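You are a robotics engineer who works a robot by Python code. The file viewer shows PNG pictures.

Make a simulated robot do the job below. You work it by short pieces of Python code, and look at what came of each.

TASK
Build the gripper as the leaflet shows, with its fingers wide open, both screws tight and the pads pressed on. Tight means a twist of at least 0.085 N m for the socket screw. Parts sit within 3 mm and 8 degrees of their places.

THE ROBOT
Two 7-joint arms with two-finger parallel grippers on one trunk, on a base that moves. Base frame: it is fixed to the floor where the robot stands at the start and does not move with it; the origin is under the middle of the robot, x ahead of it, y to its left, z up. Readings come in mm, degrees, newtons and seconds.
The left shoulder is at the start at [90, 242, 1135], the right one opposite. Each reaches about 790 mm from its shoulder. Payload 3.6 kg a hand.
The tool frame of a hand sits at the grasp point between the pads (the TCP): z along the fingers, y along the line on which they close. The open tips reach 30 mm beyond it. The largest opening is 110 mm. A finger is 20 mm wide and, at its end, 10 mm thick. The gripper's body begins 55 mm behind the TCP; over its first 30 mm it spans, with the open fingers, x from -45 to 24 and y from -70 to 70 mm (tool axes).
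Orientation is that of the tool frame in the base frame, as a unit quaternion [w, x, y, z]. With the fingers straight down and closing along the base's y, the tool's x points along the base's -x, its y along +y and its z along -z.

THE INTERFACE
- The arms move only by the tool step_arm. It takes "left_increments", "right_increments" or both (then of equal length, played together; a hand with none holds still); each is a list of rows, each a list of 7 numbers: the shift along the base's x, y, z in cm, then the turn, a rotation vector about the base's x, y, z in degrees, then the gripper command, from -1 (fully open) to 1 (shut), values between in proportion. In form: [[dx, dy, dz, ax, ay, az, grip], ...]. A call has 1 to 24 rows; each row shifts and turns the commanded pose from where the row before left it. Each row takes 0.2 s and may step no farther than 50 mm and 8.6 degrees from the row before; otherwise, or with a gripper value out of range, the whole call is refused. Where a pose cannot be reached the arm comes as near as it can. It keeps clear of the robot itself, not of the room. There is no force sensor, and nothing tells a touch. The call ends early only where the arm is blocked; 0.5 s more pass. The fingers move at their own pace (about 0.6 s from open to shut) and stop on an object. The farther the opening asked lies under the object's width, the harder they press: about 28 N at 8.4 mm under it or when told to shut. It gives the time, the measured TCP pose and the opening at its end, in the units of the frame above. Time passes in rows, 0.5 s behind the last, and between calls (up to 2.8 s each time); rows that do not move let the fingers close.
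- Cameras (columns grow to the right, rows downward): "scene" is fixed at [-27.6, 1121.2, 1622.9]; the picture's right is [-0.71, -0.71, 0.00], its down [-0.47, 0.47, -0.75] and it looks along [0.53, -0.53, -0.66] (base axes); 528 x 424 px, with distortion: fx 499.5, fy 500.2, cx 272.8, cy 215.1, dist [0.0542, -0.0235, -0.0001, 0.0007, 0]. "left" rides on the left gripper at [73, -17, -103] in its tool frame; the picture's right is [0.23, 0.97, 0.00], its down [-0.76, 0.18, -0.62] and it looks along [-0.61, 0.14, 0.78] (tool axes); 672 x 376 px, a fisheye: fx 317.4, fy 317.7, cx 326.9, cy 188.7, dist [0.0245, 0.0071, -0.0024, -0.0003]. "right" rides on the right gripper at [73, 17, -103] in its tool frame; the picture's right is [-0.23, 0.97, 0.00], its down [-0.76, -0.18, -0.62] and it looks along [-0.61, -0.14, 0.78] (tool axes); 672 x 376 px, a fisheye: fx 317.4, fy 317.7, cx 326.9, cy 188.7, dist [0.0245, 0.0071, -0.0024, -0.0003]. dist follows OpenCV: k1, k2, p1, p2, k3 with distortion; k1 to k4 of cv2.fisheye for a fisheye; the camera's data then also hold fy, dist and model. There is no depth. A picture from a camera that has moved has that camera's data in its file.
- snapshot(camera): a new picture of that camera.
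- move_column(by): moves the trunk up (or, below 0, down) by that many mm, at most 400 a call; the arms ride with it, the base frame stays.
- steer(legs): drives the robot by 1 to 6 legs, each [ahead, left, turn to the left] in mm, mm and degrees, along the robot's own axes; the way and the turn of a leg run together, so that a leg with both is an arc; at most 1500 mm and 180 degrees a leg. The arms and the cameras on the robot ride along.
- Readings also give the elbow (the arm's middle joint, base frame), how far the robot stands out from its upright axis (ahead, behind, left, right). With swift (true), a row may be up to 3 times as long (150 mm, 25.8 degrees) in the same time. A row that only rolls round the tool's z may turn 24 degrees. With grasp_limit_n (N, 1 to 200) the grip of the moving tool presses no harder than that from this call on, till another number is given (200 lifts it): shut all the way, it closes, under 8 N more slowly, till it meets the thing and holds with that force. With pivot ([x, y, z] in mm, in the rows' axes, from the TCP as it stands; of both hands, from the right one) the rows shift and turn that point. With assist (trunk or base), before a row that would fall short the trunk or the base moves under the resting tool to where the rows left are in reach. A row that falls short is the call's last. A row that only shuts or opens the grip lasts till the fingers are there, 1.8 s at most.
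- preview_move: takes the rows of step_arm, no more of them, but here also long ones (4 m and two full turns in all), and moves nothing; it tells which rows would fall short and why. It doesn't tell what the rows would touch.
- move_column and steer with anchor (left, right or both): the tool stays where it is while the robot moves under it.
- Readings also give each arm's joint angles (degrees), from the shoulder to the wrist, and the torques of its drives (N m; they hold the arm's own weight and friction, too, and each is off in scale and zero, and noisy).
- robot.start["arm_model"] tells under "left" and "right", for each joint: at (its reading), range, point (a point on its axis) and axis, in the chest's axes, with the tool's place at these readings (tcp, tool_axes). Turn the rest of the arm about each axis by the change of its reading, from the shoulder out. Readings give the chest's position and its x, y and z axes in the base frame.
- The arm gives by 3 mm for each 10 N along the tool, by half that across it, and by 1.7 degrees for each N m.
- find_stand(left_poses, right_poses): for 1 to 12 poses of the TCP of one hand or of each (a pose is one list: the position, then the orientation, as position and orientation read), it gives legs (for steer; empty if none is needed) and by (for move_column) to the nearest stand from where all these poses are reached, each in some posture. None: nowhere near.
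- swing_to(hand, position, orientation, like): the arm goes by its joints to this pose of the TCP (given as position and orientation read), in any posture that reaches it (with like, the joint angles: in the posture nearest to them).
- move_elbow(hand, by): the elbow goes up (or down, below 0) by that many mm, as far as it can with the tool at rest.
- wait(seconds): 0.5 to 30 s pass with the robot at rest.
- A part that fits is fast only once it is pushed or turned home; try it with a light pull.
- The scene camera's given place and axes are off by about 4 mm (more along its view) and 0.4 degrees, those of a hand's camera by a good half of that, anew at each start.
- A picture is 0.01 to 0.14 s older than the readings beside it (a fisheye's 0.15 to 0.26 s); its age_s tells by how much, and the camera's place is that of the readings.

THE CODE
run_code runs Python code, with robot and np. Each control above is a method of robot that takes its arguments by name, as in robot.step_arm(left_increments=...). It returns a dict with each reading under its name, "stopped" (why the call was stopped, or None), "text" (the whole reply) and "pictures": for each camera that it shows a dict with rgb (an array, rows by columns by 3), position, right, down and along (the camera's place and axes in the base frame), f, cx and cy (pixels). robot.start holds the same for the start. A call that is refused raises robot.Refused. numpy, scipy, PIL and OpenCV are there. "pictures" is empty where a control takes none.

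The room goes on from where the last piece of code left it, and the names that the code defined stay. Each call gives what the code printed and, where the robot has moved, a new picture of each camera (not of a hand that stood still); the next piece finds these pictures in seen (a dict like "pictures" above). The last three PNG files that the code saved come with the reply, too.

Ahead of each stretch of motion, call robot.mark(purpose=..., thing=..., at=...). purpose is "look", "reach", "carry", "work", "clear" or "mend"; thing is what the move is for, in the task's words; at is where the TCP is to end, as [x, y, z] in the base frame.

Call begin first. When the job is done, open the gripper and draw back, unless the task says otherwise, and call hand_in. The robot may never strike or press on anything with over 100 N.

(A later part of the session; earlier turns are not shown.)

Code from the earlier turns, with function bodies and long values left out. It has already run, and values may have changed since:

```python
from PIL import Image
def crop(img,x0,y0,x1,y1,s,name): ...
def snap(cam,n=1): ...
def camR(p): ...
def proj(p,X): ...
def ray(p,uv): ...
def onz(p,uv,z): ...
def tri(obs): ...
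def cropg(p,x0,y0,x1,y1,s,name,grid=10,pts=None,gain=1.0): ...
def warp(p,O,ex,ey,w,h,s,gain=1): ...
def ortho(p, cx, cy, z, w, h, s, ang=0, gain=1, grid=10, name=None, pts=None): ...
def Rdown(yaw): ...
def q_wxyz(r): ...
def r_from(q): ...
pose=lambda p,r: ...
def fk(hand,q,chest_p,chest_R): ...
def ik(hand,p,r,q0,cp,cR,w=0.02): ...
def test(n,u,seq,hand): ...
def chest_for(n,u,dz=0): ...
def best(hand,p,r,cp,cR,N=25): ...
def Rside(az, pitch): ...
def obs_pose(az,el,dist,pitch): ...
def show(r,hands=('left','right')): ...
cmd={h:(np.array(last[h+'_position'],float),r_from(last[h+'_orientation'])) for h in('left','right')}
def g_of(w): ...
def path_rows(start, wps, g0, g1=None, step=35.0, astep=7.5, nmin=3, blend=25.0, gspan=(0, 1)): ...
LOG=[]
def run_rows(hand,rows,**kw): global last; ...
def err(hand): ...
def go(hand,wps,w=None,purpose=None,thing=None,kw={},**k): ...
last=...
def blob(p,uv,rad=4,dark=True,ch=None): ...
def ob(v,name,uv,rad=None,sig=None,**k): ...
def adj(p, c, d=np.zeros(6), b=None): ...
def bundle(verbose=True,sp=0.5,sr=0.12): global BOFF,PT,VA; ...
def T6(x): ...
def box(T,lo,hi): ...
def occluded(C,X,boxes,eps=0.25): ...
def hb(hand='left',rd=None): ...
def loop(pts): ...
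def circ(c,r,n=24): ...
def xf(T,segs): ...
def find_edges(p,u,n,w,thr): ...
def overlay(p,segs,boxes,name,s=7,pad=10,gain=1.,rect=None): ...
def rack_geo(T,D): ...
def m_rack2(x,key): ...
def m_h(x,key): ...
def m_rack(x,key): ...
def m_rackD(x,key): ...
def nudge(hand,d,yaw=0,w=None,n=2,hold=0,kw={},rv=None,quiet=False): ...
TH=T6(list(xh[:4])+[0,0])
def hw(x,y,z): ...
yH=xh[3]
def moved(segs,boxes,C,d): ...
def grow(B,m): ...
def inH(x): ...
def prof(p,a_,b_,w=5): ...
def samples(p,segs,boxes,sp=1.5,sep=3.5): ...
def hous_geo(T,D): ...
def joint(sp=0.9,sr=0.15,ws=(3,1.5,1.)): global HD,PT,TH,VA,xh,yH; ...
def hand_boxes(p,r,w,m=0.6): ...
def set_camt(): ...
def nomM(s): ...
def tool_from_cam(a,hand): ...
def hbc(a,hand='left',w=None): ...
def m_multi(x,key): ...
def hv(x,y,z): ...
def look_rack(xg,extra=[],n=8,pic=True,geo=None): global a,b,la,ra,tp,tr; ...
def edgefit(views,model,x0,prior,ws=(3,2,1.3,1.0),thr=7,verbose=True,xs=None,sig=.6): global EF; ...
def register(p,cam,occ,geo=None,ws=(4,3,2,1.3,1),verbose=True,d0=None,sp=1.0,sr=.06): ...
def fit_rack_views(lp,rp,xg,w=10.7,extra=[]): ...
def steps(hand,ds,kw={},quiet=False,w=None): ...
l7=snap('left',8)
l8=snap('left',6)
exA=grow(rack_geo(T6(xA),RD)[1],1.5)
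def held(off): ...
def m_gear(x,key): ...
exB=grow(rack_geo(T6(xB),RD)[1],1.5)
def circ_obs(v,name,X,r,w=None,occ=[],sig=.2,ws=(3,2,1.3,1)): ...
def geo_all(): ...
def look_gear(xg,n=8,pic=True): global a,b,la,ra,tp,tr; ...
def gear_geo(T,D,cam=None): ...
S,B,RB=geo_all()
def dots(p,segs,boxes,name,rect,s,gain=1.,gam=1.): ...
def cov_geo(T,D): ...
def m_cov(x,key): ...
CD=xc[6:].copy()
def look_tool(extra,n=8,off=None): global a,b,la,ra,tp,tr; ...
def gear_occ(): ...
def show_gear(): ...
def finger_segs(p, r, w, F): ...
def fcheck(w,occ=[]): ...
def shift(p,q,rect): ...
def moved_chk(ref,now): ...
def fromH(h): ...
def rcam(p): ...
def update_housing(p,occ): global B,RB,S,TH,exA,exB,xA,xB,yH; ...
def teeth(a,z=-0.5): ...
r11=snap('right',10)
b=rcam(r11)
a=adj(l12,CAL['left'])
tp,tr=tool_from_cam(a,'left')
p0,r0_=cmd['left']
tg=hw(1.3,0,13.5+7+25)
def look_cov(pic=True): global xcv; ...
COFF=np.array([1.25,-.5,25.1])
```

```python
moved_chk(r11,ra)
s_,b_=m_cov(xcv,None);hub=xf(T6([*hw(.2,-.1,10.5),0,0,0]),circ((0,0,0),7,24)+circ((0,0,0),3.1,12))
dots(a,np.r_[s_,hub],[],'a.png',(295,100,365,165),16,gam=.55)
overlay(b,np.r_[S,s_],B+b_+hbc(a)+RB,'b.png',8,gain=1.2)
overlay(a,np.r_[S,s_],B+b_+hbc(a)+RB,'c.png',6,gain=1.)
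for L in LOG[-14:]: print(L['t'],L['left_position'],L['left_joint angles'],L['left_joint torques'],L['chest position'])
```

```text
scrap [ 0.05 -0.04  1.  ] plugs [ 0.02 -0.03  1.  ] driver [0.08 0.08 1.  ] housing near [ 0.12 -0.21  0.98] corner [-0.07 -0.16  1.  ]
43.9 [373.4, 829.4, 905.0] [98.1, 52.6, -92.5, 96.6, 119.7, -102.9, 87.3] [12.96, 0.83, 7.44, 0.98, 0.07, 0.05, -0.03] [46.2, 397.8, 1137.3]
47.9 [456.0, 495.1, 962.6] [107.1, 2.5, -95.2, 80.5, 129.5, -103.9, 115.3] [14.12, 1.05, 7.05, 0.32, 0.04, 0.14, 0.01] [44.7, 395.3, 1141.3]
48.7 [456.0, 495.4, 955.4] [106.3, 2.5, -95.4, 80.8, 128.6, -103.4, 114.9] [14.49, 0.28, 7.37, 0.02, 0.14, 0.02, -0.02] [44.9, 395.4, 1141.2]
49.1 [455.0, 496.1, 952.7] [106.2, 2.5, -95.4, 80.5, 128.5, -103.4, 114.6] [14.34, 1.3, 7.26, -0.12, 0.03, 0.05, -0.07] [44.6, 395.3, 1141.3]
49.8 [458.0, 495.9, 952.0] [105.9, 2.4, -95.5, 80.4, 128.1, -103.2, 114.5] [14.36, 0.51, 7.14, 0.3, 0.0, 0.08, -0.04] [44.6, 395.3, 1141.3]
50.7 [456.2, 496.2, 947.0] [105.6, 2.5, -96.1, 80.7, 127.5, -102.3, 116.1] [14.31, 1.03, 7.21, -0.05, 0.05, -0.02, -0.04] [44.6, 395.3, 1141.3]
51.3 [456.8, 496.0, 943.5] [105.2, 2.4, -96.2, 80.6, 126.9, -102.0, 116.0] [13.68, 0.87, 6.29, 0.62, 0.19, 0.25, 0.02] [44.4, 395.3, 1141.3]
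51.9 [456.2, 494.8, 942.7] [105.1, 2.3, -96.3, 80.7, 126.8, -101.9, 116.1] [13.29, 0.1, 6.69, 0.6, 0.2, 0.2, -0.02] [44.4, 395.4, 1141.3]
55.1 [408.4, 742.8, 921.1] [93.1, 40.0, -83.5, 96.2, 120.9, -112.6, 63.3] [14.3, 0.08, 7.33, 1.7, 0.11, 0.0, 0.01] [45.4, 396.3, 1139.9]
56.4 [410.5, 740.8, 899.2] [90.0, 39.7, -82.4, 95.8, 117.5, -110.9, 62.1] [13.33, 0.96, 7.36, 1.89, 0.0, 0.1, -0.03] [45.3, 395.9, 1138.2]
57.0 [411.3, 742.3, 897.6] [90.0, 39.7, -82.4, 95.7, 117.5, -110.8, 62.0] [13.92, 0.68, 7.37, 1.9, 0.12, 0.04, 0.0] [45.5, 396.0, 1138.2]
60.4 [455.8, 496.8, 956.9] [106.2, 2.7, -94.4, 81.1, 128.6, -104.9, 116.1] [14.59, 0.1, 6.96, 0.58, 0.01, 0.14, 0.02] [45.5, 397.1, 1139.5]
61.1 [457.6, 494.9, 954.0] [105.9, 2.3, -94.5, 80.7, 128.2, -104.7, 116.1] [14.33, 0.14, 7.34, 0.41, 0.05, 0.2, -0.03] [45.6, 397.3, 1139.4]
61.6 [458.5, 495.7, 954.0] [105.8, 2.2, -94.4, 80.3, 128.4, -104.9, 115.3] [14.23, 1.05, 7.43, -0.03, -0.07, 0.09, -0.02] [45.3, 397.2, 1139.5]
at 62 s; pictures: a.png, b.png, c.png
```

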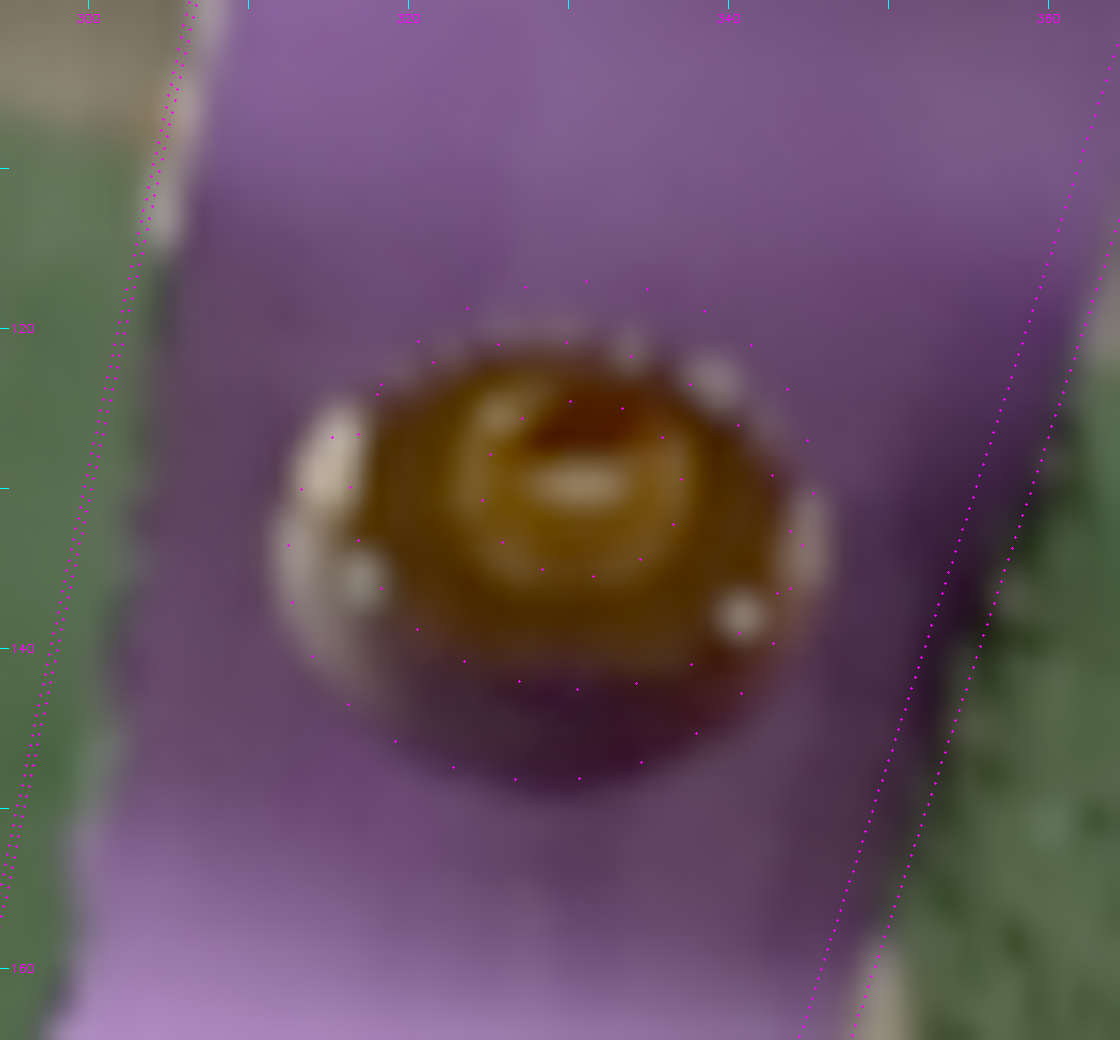

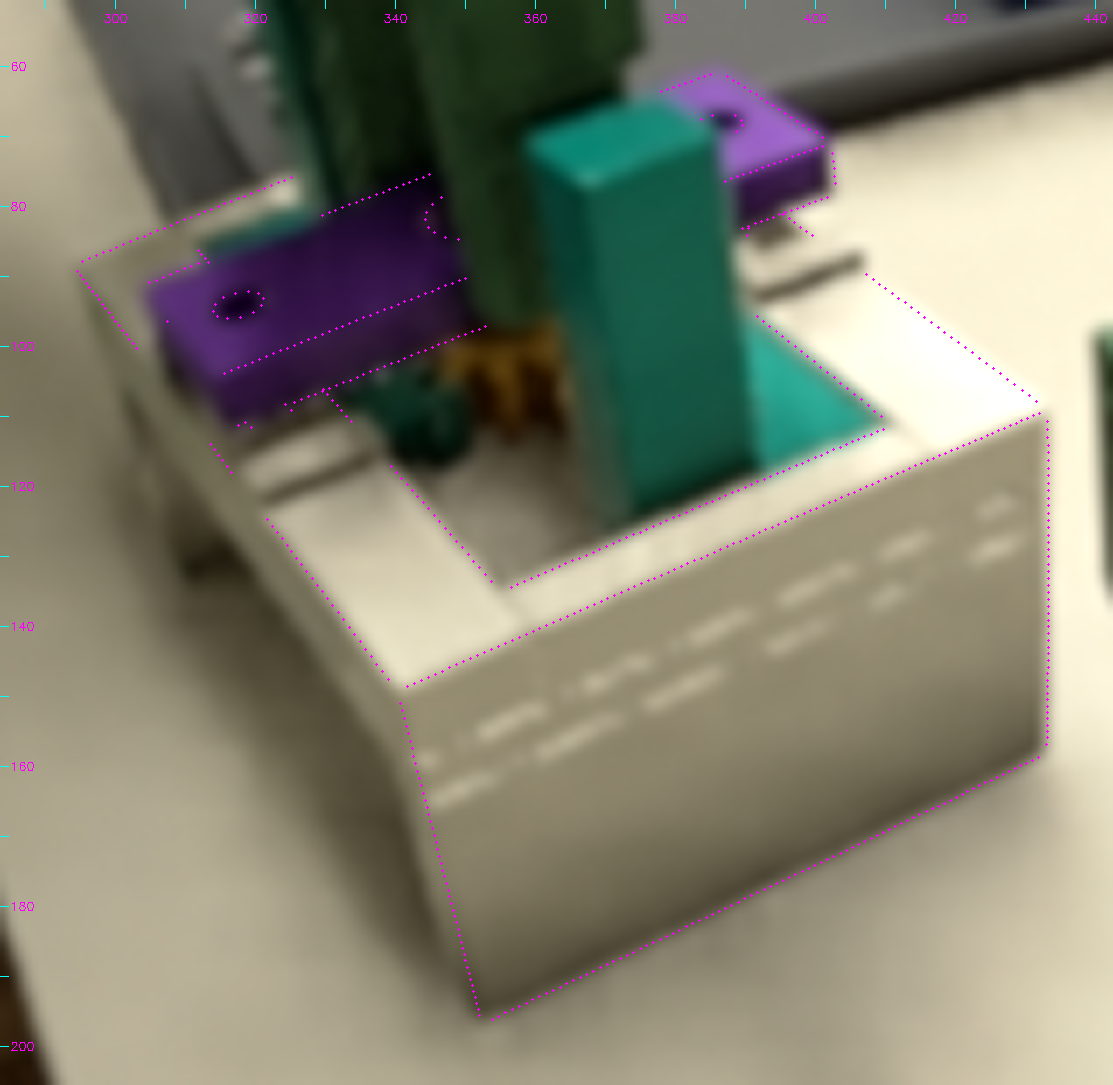

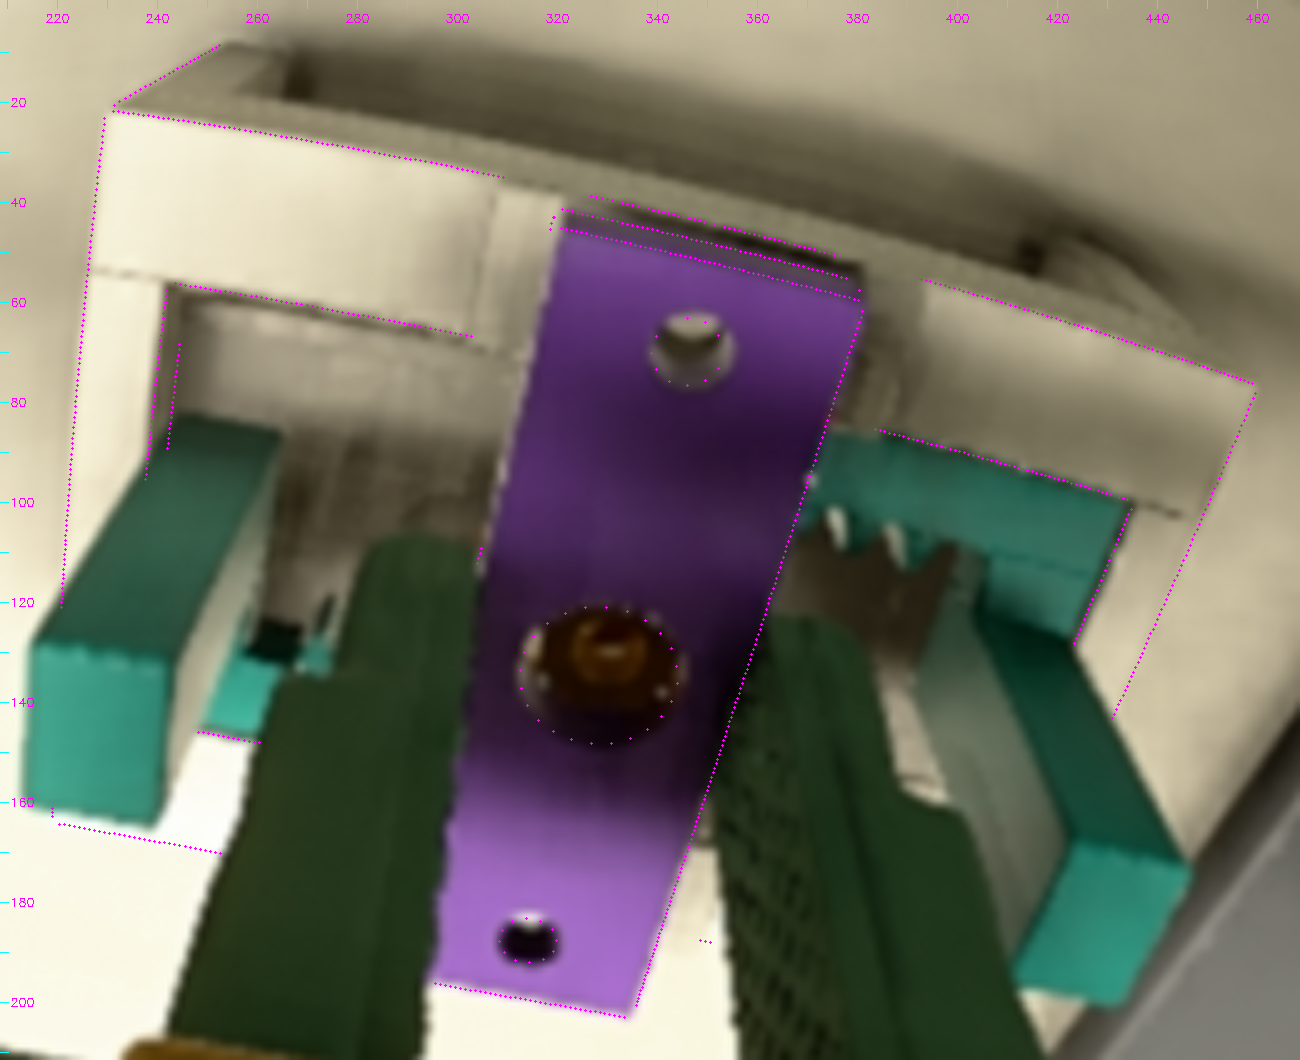

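```python
d=steps('left',[hv(.1,.8,-1),hv(0,.2,-2.5),hv(0,0,-2.5)])
look_cov(False);moved_chk(r11,ra)
```

```text
t 62.5 stopped None
left [456.6, 496.3, 951.1] yaw 24.71 z [-0.0024, 0.0015, -1.0] open 24.8
   q [105.3, 2.5, -94.6, 80.6, 127.7, -104.5, 115.1] tau [13.41, 0.87, 6.66, 0.18, 0.12, -0.15, -0.05]
   err [-0.25 -0.37  2.27] [0.09 0.14 0.11]
reg left [ 0.77 -0.13  1.75 -0.   -0.02  0.04] [300] 0.13
reg right [-0.53  0.69  0.26 -0.02 -0.03  0.  ] [274] 0.13
tool yaw-H -0.56 tcp-cmd (H) [-0.28  0.02  1.92] held [ 0.82 -0.17 13.92]
cover in H [ 0.99 -0.01 13.52 -0.47  0.44 -0.04] {'sd': array([0.04, 0.06, 0.1 , 0.09, 0.12, 0.24]), 'n': [225, 108], 'mad': 0.3563503469641233} in tool [ 1.08 -0.33 25.5 ]
right-cam corr [-0.28  0.03  0.21] [0.13 0.2  0.41] [53]
scrap [-0.05 -0.13  1.  ] plugs [-0.05 -0.19  1.  ] driver [-0.03 -0.01  1.  ] housing near [ 0.8  -1.02  0.98] corner [ 0.3  -0.68  0.99]
at 62 s; pictures: scene, left
```

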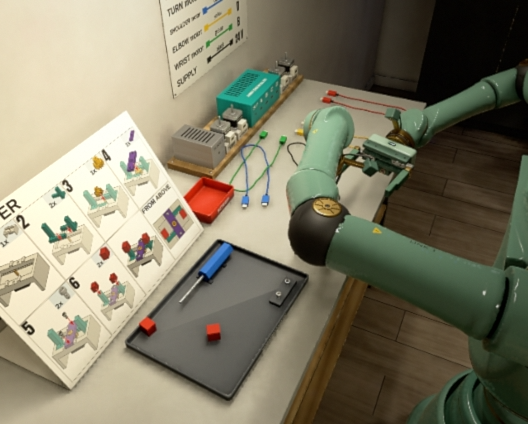

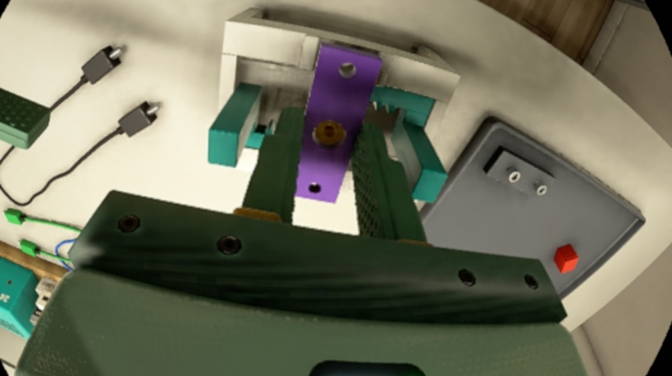

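```python
update_housing(ra,grow(hb(),2)+exA+exB+grow(cov_geo(T6(xcv),CD)[1],2))
d=steps('left',[[*hv(-.7,0,-1),.4],hv(0,0,-2)])
look_cov(True);moved_chk(r11,ra)
```

```text
housing [455.33 496.04 911.73  25.32] moved (H) [0.75 0.32 0.  ] 0.1163390151401309 0.13717908424429437
t 63.0 stopped None
left [456.6, 496.1, 950.8] yaw 24.71 z [-0.0043, 0.0011, -1.0] open 24.8
   q [105.3, 2.3, -94.6, 80.2, 127.9, -104.7, 115.0] tau [10.94, -0.93, 4.84, 0.69, 0.16, 0.32, -0.03]
   err [ 0.38 -0.27  4.97] [ 0.06  0.25 -0.29]
reg left [-0.32  0.84  1.23 -0.01 -0.02  0.07] [260] 0.13
reg right [ 0.23  1.43  0.23 -0.02 -0.04  0.01] [268] 0.13
tool yaw-H -0.54 tcp-cmd (H) [0.88 0.58 3.57] held [ 0.51  0.09 12.57]
cover in H [ 0.79  0.23 11.89 -0.36  0.45  0.18] {'sd': array([0.04, 0.06, 0.1 , 0.09, 0.11, 0.24]), 'n': [223, 126], 'mad': 0.26027921453133535} in tool [ 0.97 -0.36 25.77]
right-cam corr [-0.33  0.02 -0.18] [0.14 0.2  0.55] [52]
scrap [0.09 0.05 1.  ] plugs [0.08 0.01 1.  ] driver [0.11 0.07 1.  ] housing near [ 0.97 -0.77  0.98] corner [ 0.44 -0.44  1.  ]
at 63 s; pictures: scene, a.png, b.png
```

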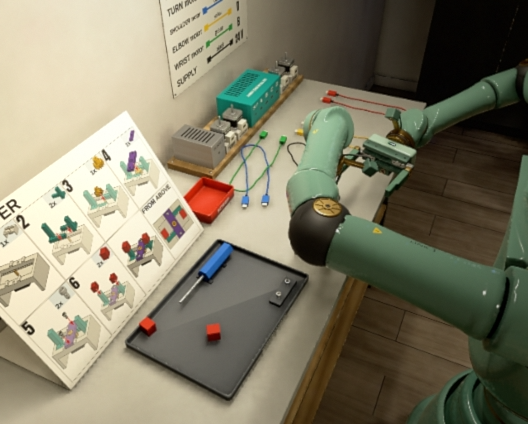

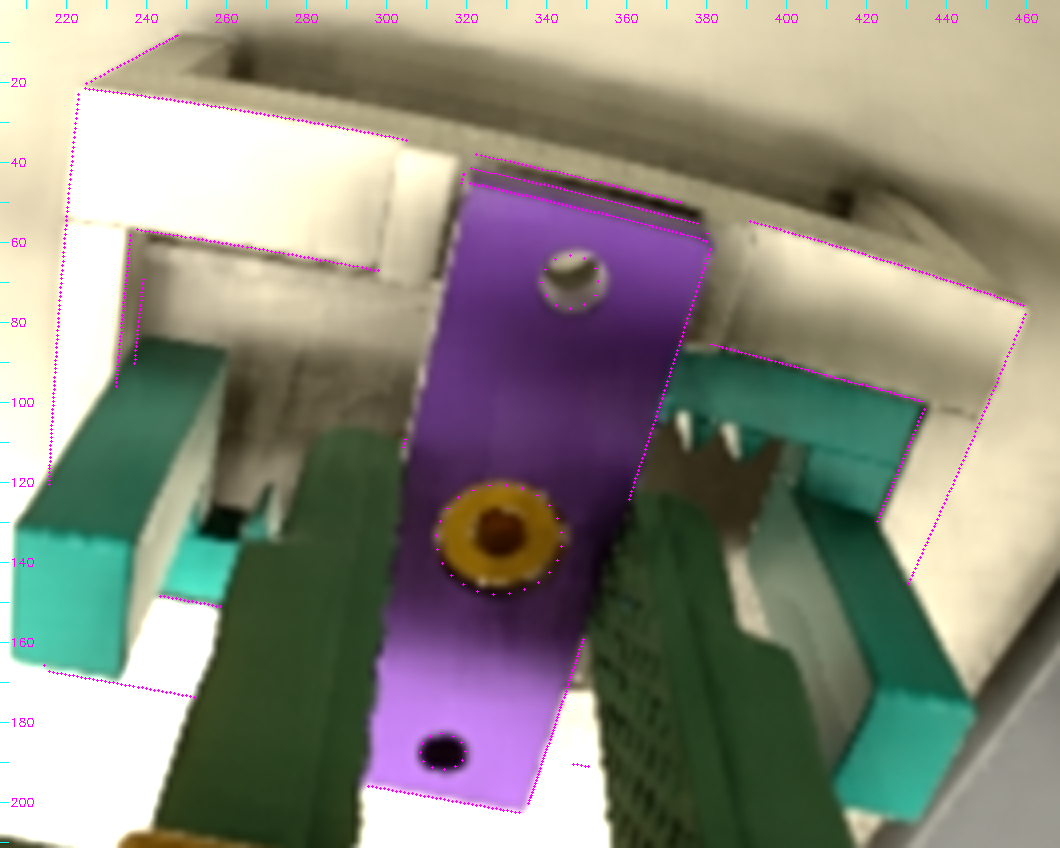

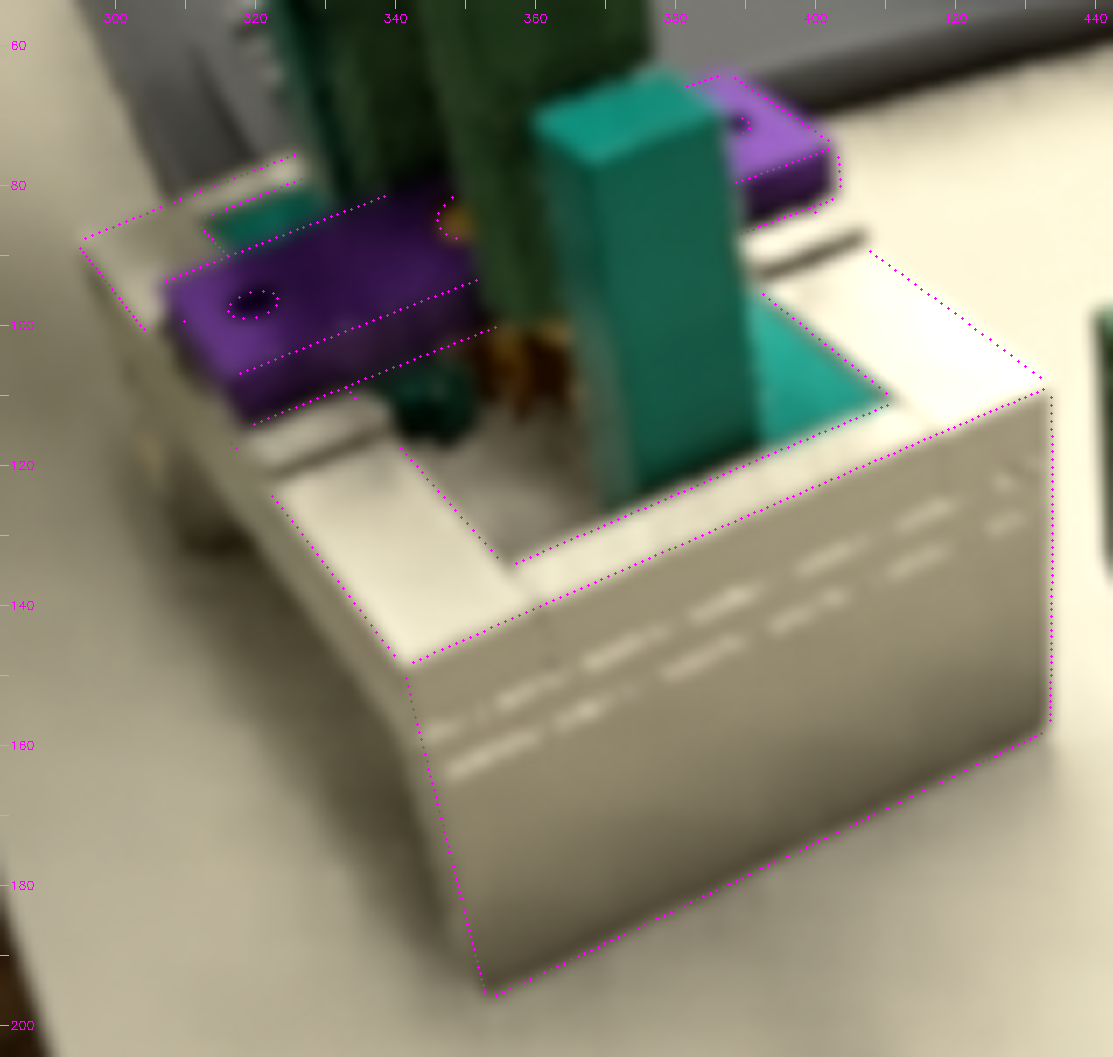

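```python
c=cropg(l8,535,0,672,260,4,'a.png',grid=0)
c1=cropg(l7,505,0,672,230,4,'a.png',grid=0)
Image.fromarray(np.rot90(np.concatenate([c[:920],c1],1),1).copy()).save('a.png')
dots(b,xf(TH,[((-40,-13.4,z),(-24.4,-13.4,z)) for z in(0,2.5,5)]+[((-40,-19.4,z),(-24.4,-19.4,z)) for z in(0,2.5)]),[],'b.png',(295,80,365,130),18,gam=.55)
cropg(r11,295,80,365,130,18,'c.png');
```

```text
at 63 s; pictures: a.png, b.png, c.png
```

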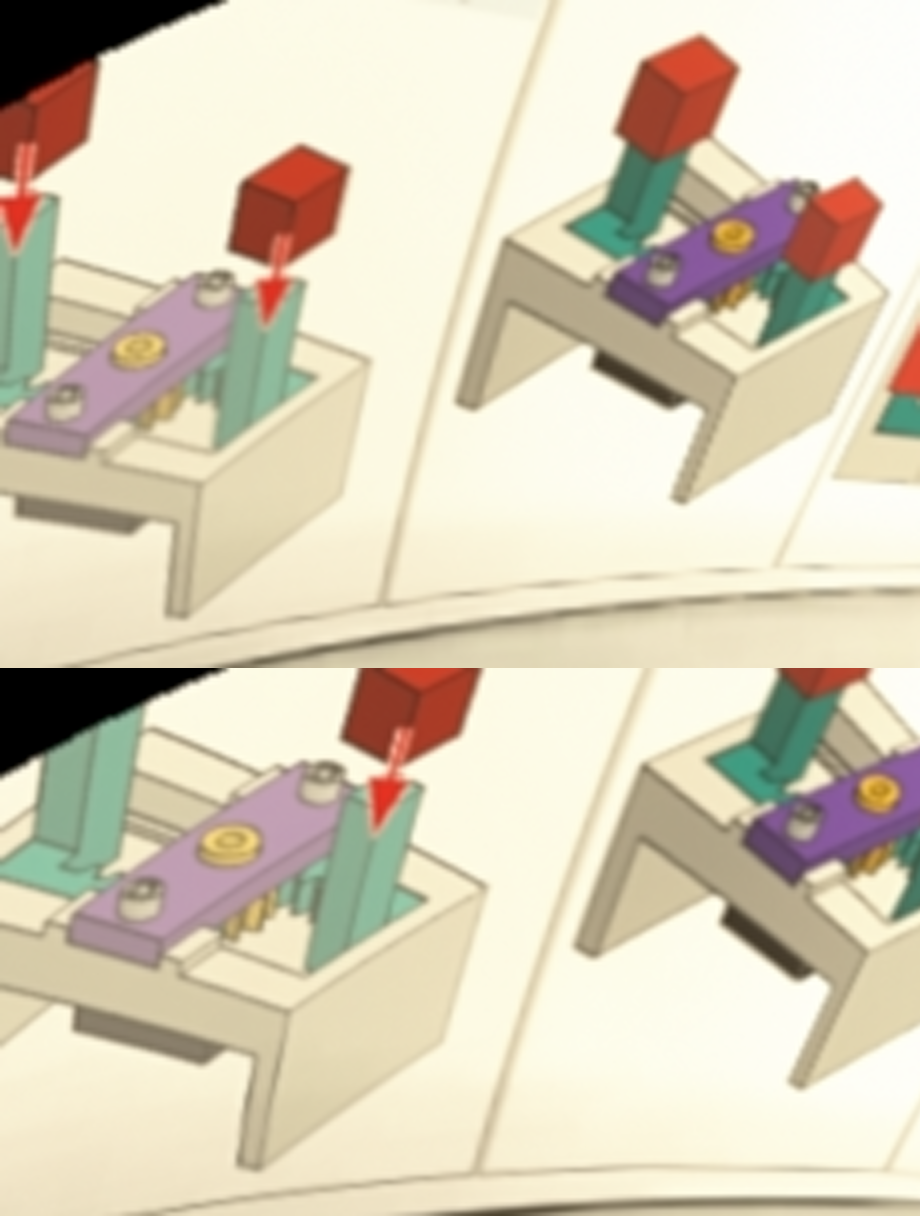

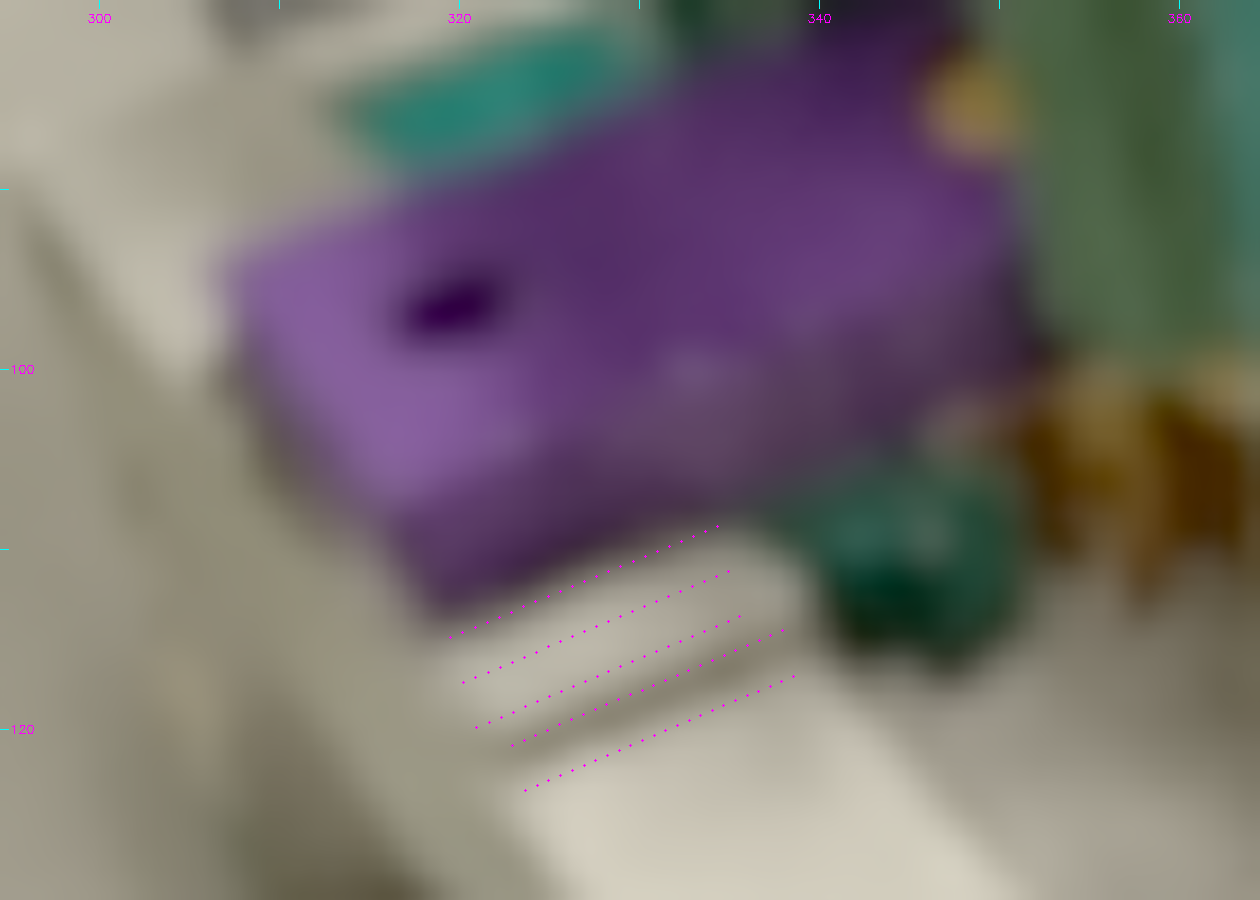

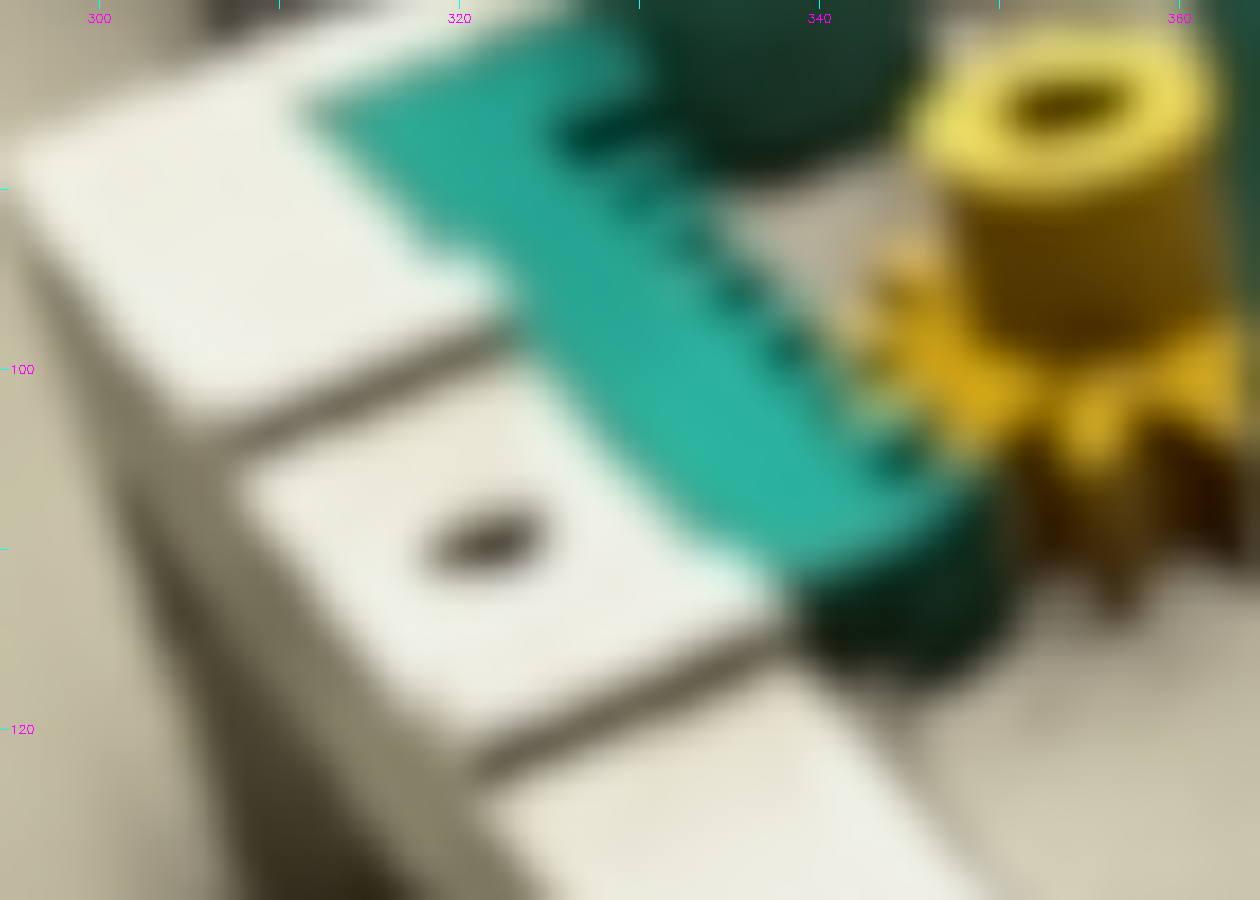

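```python
robot.mark(purpose='carry',thing='cover',at=[float(v) for v in hw(1.2,0,32)])
d=steps('left',[[*hv(-.7,-.1,1.6),.2],hv(-.3,0,.6)])
look_cov(False);moved_chk(r11,ra)
cropg(la,295,100,365,165,14,'a.png',gain=1.8);
```

```text
t 63.7 stopped None
left [453.7, 495.9, 947.9] yaw 25.18 z [0.0024, -0.0015, -1.0] open 24.8
   q [105.1, 2.7, -94.7, 81.3, 127.2, -103.9, 115.8] tau [14.79, -0.19, 7.27, 0.26, 0.16, 0.07, -0.02]
   err [-1.66  0.04 -0.13] [-0.09 -0.14 -0.02]
reg left [ 0.61  1.38  0.74 -0.01  0.01  0.  ] [272] 0.13
reg right [ 0.27  1.49 -0.07 -0.02 -0.03 -0.  ] [260] 0.13
tool yaw-H -0.09 tcp-cmd (H) [ 0.29  0.64 -0.91] held [-1.03 -0.15 10.3 ]
cover in H [-0.93 -0.14 10.21  0.13  1.1  -0.05] {'sd': array([0.04, 0.06, 0.11, 0.09, 0.12, 0.25]), 'n': [241, 121], 'mad': 0.2751097157503225} in tool [ 1.15 -0.49 25.18]
right-cam corr [-0.26  0.02 -0.19] [0.14 0.2  0.79] [50]
scrap [ 0.13 -0.37  1.  ] plugs [ 0.17 -0.38  1.  ] driver [-0.   -0.28  1.  ] housing near [ 0.61 -1.1   0.98] corner [ 0.18 -0.92  1.  ]
at 64 s; pictures: scene, a.png
```

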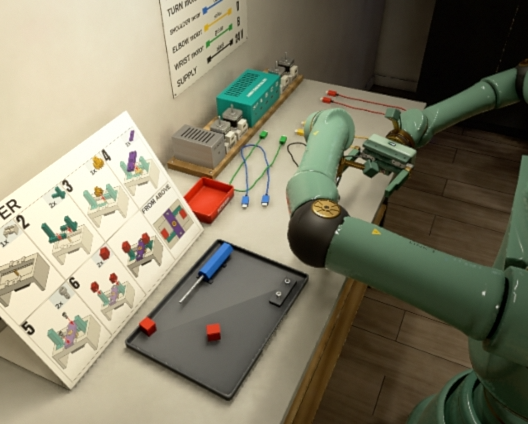

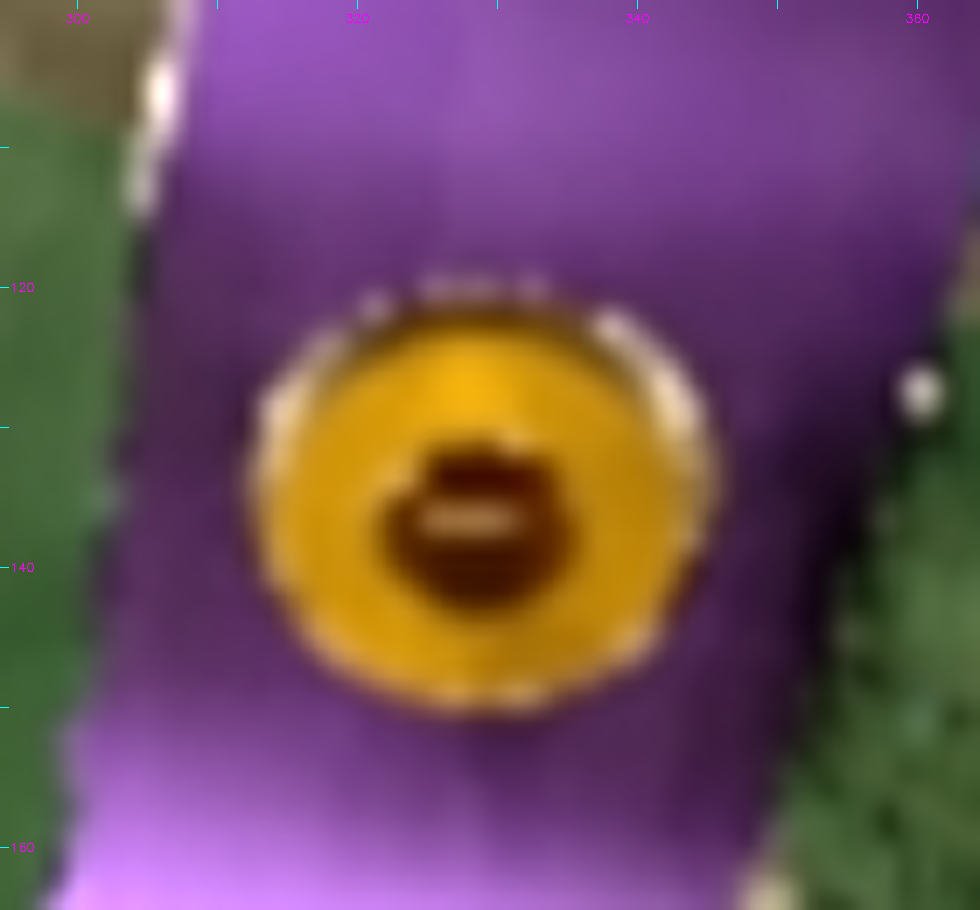

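```python
d=steps('left',[hv(0,0.1,-2),hv(0,0,-2.4)])
look_cov(True);moved_chk(r11,ra)
```

```text
t 64.4 stopped None
left [454.8, 495.5, 946.0] yaw 25.29 z [0.0063, -0.0006, -1.0] open 24.8
   q [104.9, 2.6, -94.8, 81.4, 126.5, -103.5, 115.9] tau [12.26, -0.9, 5.76, 0.77, 0.15, 0.54, 0.01]
   err [-0.52 -0.45  2.37] [-0.04 -0.36  0.09]
reg left [ 1.07  1.49  0.47 -0.    0.01 -0.05] [284] 0.12
reg right [ 0.57  1.77  0.25 -0.01 -0.03 -0.02] [252] 0.14
tool yaw-H -0.13 tcp-cmd (H) [-0.06 -0.08  1.96] held [-1.19 -0.8   8.75]
cover in H [-0.88 -0.25  7.99 -0.43 -0.05 -0.05] {'sd': array([0.04, 0.05, 0.09, 0.08, 0.11, 0.24]), 'n': [229, 100], 'mad': 0.2832847900816702} in tool [ 0.95  0.06 25.86]
right-cam corr [-0.12  0.01  0.06] [0.14 0.2  0.49] [52]
scrap [0.03 0.13 1.  ] plugs [-0.04  0.07  1.  ] driver [0.06 0.17 1.  ] housing near [ 0.47 -0.18  0.98] corner [ 0.18 -0.1   1.  ]
at 64 s; pictures: scene, a.png, b.png
```

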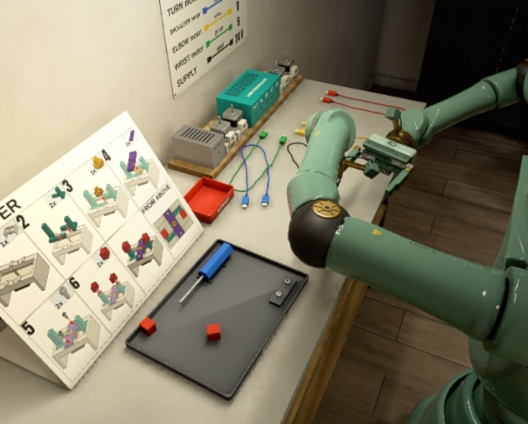

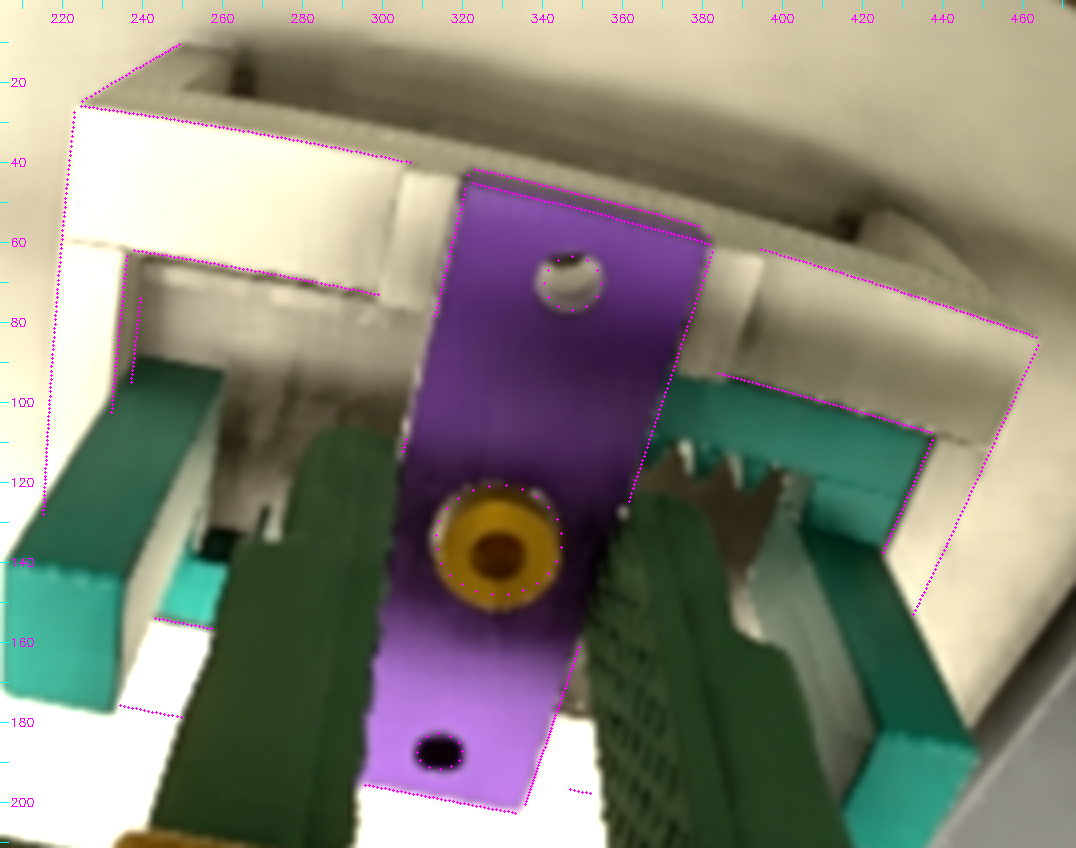

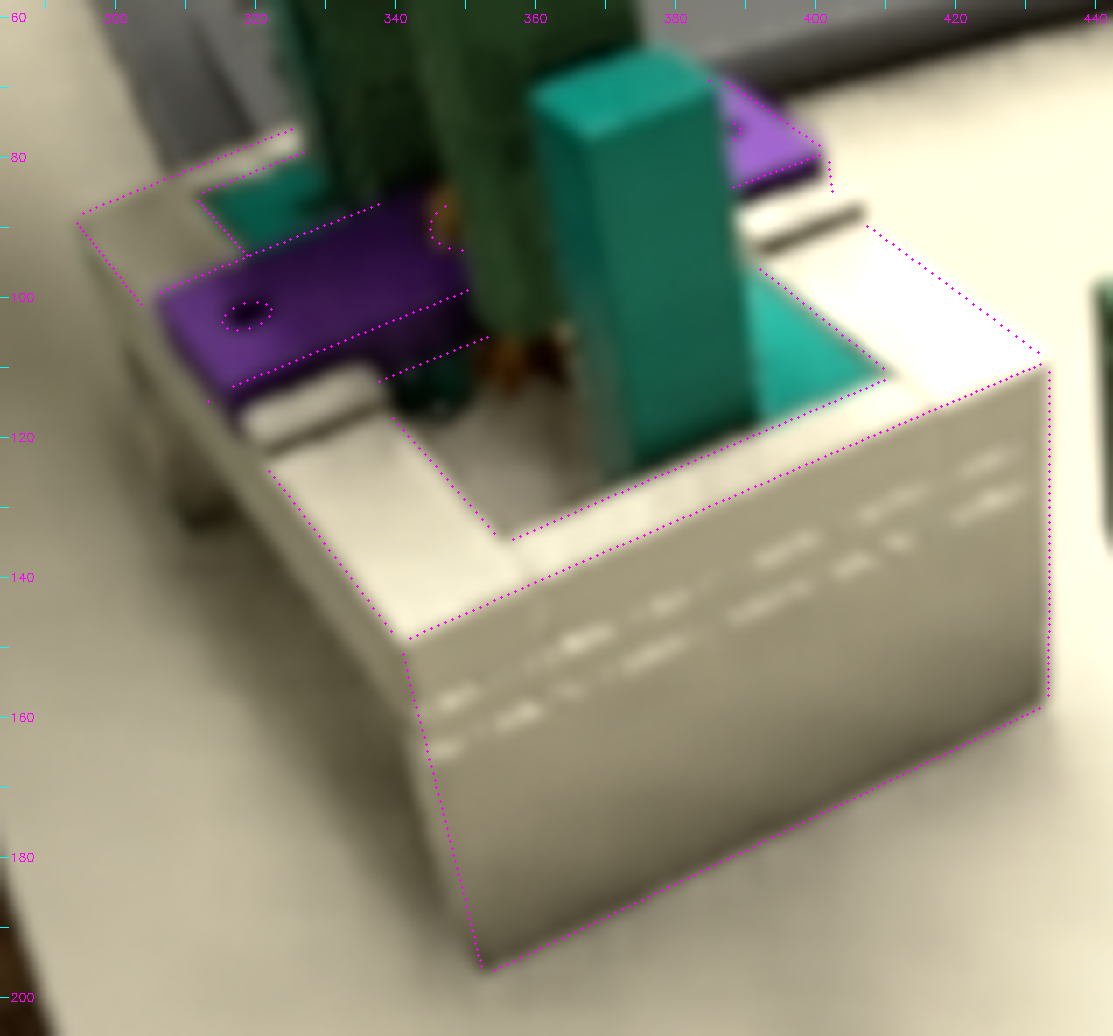

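```python
d=steps('left',[hv(.3,0.1,1.3),hv(.6,0.1,0.3)])
look_cov(False);moved_chk(r11,ra)
```

```text
t 65.0 stopped None
left [455.3, 495.5, 946.1] yaw 25.18 z [0.0043, -0.0011, -1.0] open 24.8
   q [104.9, 2.6, -94.8, 81.2, 126.7, -103.6, 115.8] tau [12.78, -0.04, 6.39, -0.01, 0.03, 0.07, -0.08]
   err [-0.75 -1.01  0.87] [-0.06 -0.25 -0.02]
reg left [ 0.87  0.96  0.07 -0.01 -0.01 -0.03] [286] 0.12
reg right [ 0.25  1.78  0.16 -0.01 -0.03 -0.01] [258] 0.13
tool yaw-H -0.12 tcp-cmd (H) [-0.69 -0.21  0.31] held [-1.   -0.74  8.7 ]
cover in H [-0.7  -0.16  7.89 -0.45  0.11 -0.14] {'sd': array([0.04, 0.05, 0.1 , 0.08, 0.12, 0.24]), 'n': [227, 99], 'mad': 0.3354716081543599} in tool [ 0.95  0.08 25.91]
right-cam corr [-0.31  0.01 -0.28] [0.15 0.2  0.75] [52]
scrap [ 0.23 -0.06  1.  ] plugs [ 0.31 -0.11  1.  ] driver [0.28 0.02 1.  ] housing near [ 0.98 -0.38  0.98] corner [ 0.69 -0.32  1.  ]
at 65 s; pictures: scene
```

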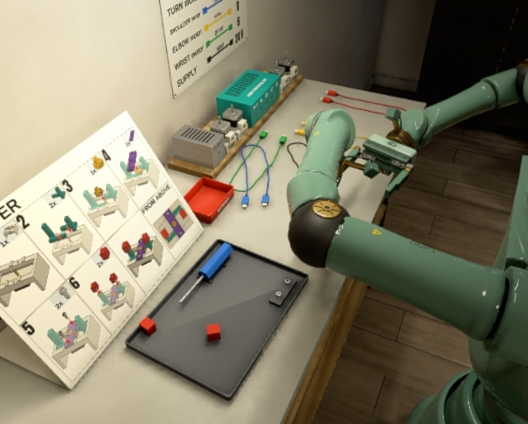

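```python
d=steps('left',[hv(.25,0.1,1.2)])
look_cov(False);moved_chk(r11,ra)
```

```text
t 65.5 stopped None
left [456.3, 495.2, 946.2] yaw 25.18 z [0.0024, -0.0015, -1.0] open 24.8
   q [104.9, 2.5, -94.7, 80.8, 126.9, -103.7, 115.4] tau [13.45, 0.76, 6.98, 0.1, 0.0, 0.05, -0.06]
   err [ 0.07 -1.51 -0.23] [-0.09 -0.14 -0.02]
reg left [-1.44  1.26 -0.2  -0.01 -0.    0.01] [279] 0.12
reg right [-0.24  1.91  0.49 -0.02 -0.02 -0.02] [265] 0.13
tool yaw-H -0.18 tcp-cmd (H) [-0.7  -0.37 -0.83] held [-0.82 -0.77  8.77]
cover in H [-0.52 -0.23  7.99 -0.4   0.26 -0.12] {'sd': array([0.04, 0.05, 0.1 , 0.08, 0.12, 0.24]), 'n': [227, 97], 'mad': 0.36125214153498275} in tool [ 0.94  0.04 25.88]
right-cam corr [-0.45  0.01 -0.32] [0.15 0.2  0.83] [46]
scrap [0.19 0.09 1.  ] plugs [0.23 0.08 1.  ] driver [0.21 0.12 1.  ] housing near [ 1.44 -0.3   0.98] corner [ 0.88 -0.16  1.  ]
at 66 s; pictures: scene
```

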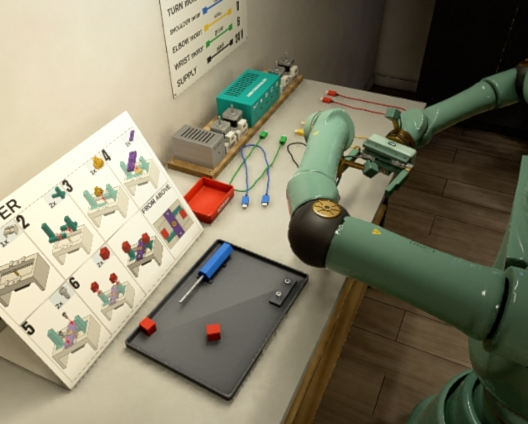

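```python
robot.mark(purpose='clear',thing='cover',at=[float(v) for v in cmd['left'][0]+[0,0,60]])
run_rows('left',[[0,0,0,0,0,0,g_of(33)]])
p0,r0_=cmd['left']
tg=np.array([*PT['scr1'][:2],926.])
go('left',[(p0+[0,0,68],r0_),(np.array([415,625,985.]),Rdown(58)),(tg,Rdown(68))],w=26,purpose='reach',thing='first screw',step=32,blend=20,gspan=(.4,.8))
l13=snap('left',10);r13=snap('right',10)
update_housing(r13,exA+exB+grow(cov_geo(T6(xcv),CD)[1],2));b=rcam(r13)
x=edgefit([(b,B+RB)],m_cov,[*hw(-.4,0,7),yH,0,0],[1,.3,2,.5,.5,0],ws=(2,1.5,1.3,1));print('cover',inH(x))
s_,b_=m_cov(x,None);overlay(b,np.r_[S,s_],B+b_+RB,'b.png',8)
cropg(l13,290,70,380,170,11,'a.png',gain=1.5);
```

```text
t 69.0 stopped None
left [413.5, 640.4, 921.1] yaw 68.08 z [-0.0033, -0.0022, -1.0] open 25.7
   q [110.0, 27.1, -104.6, 99.2, 124.2, -93.8, 146.4] tau [14.13, -0.21, 7.52, 0.1, 0.05, 0.1, -0.08]
   err [ 0.75 -0.93 -4.9 ] [-0.13  0.19  0.08]
housing [455.17 495.31 911.73  25.48] moved (H) [-0.45 -0.59  0.  ] 0.16253350548165812 0.2420584790215839
n [135] mad px 0.26 
 x [455.92 495.12 919.67  25.36  -0.13   0.  ] 
 sd [0.15 0.29 0.18 0.37 0.24 0.  ]
cover [ 0.6  -0.5   7.94 -0.12 -0.13  0.  ]
at 69 s; pictures: scene, left, b.png, a.png
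```

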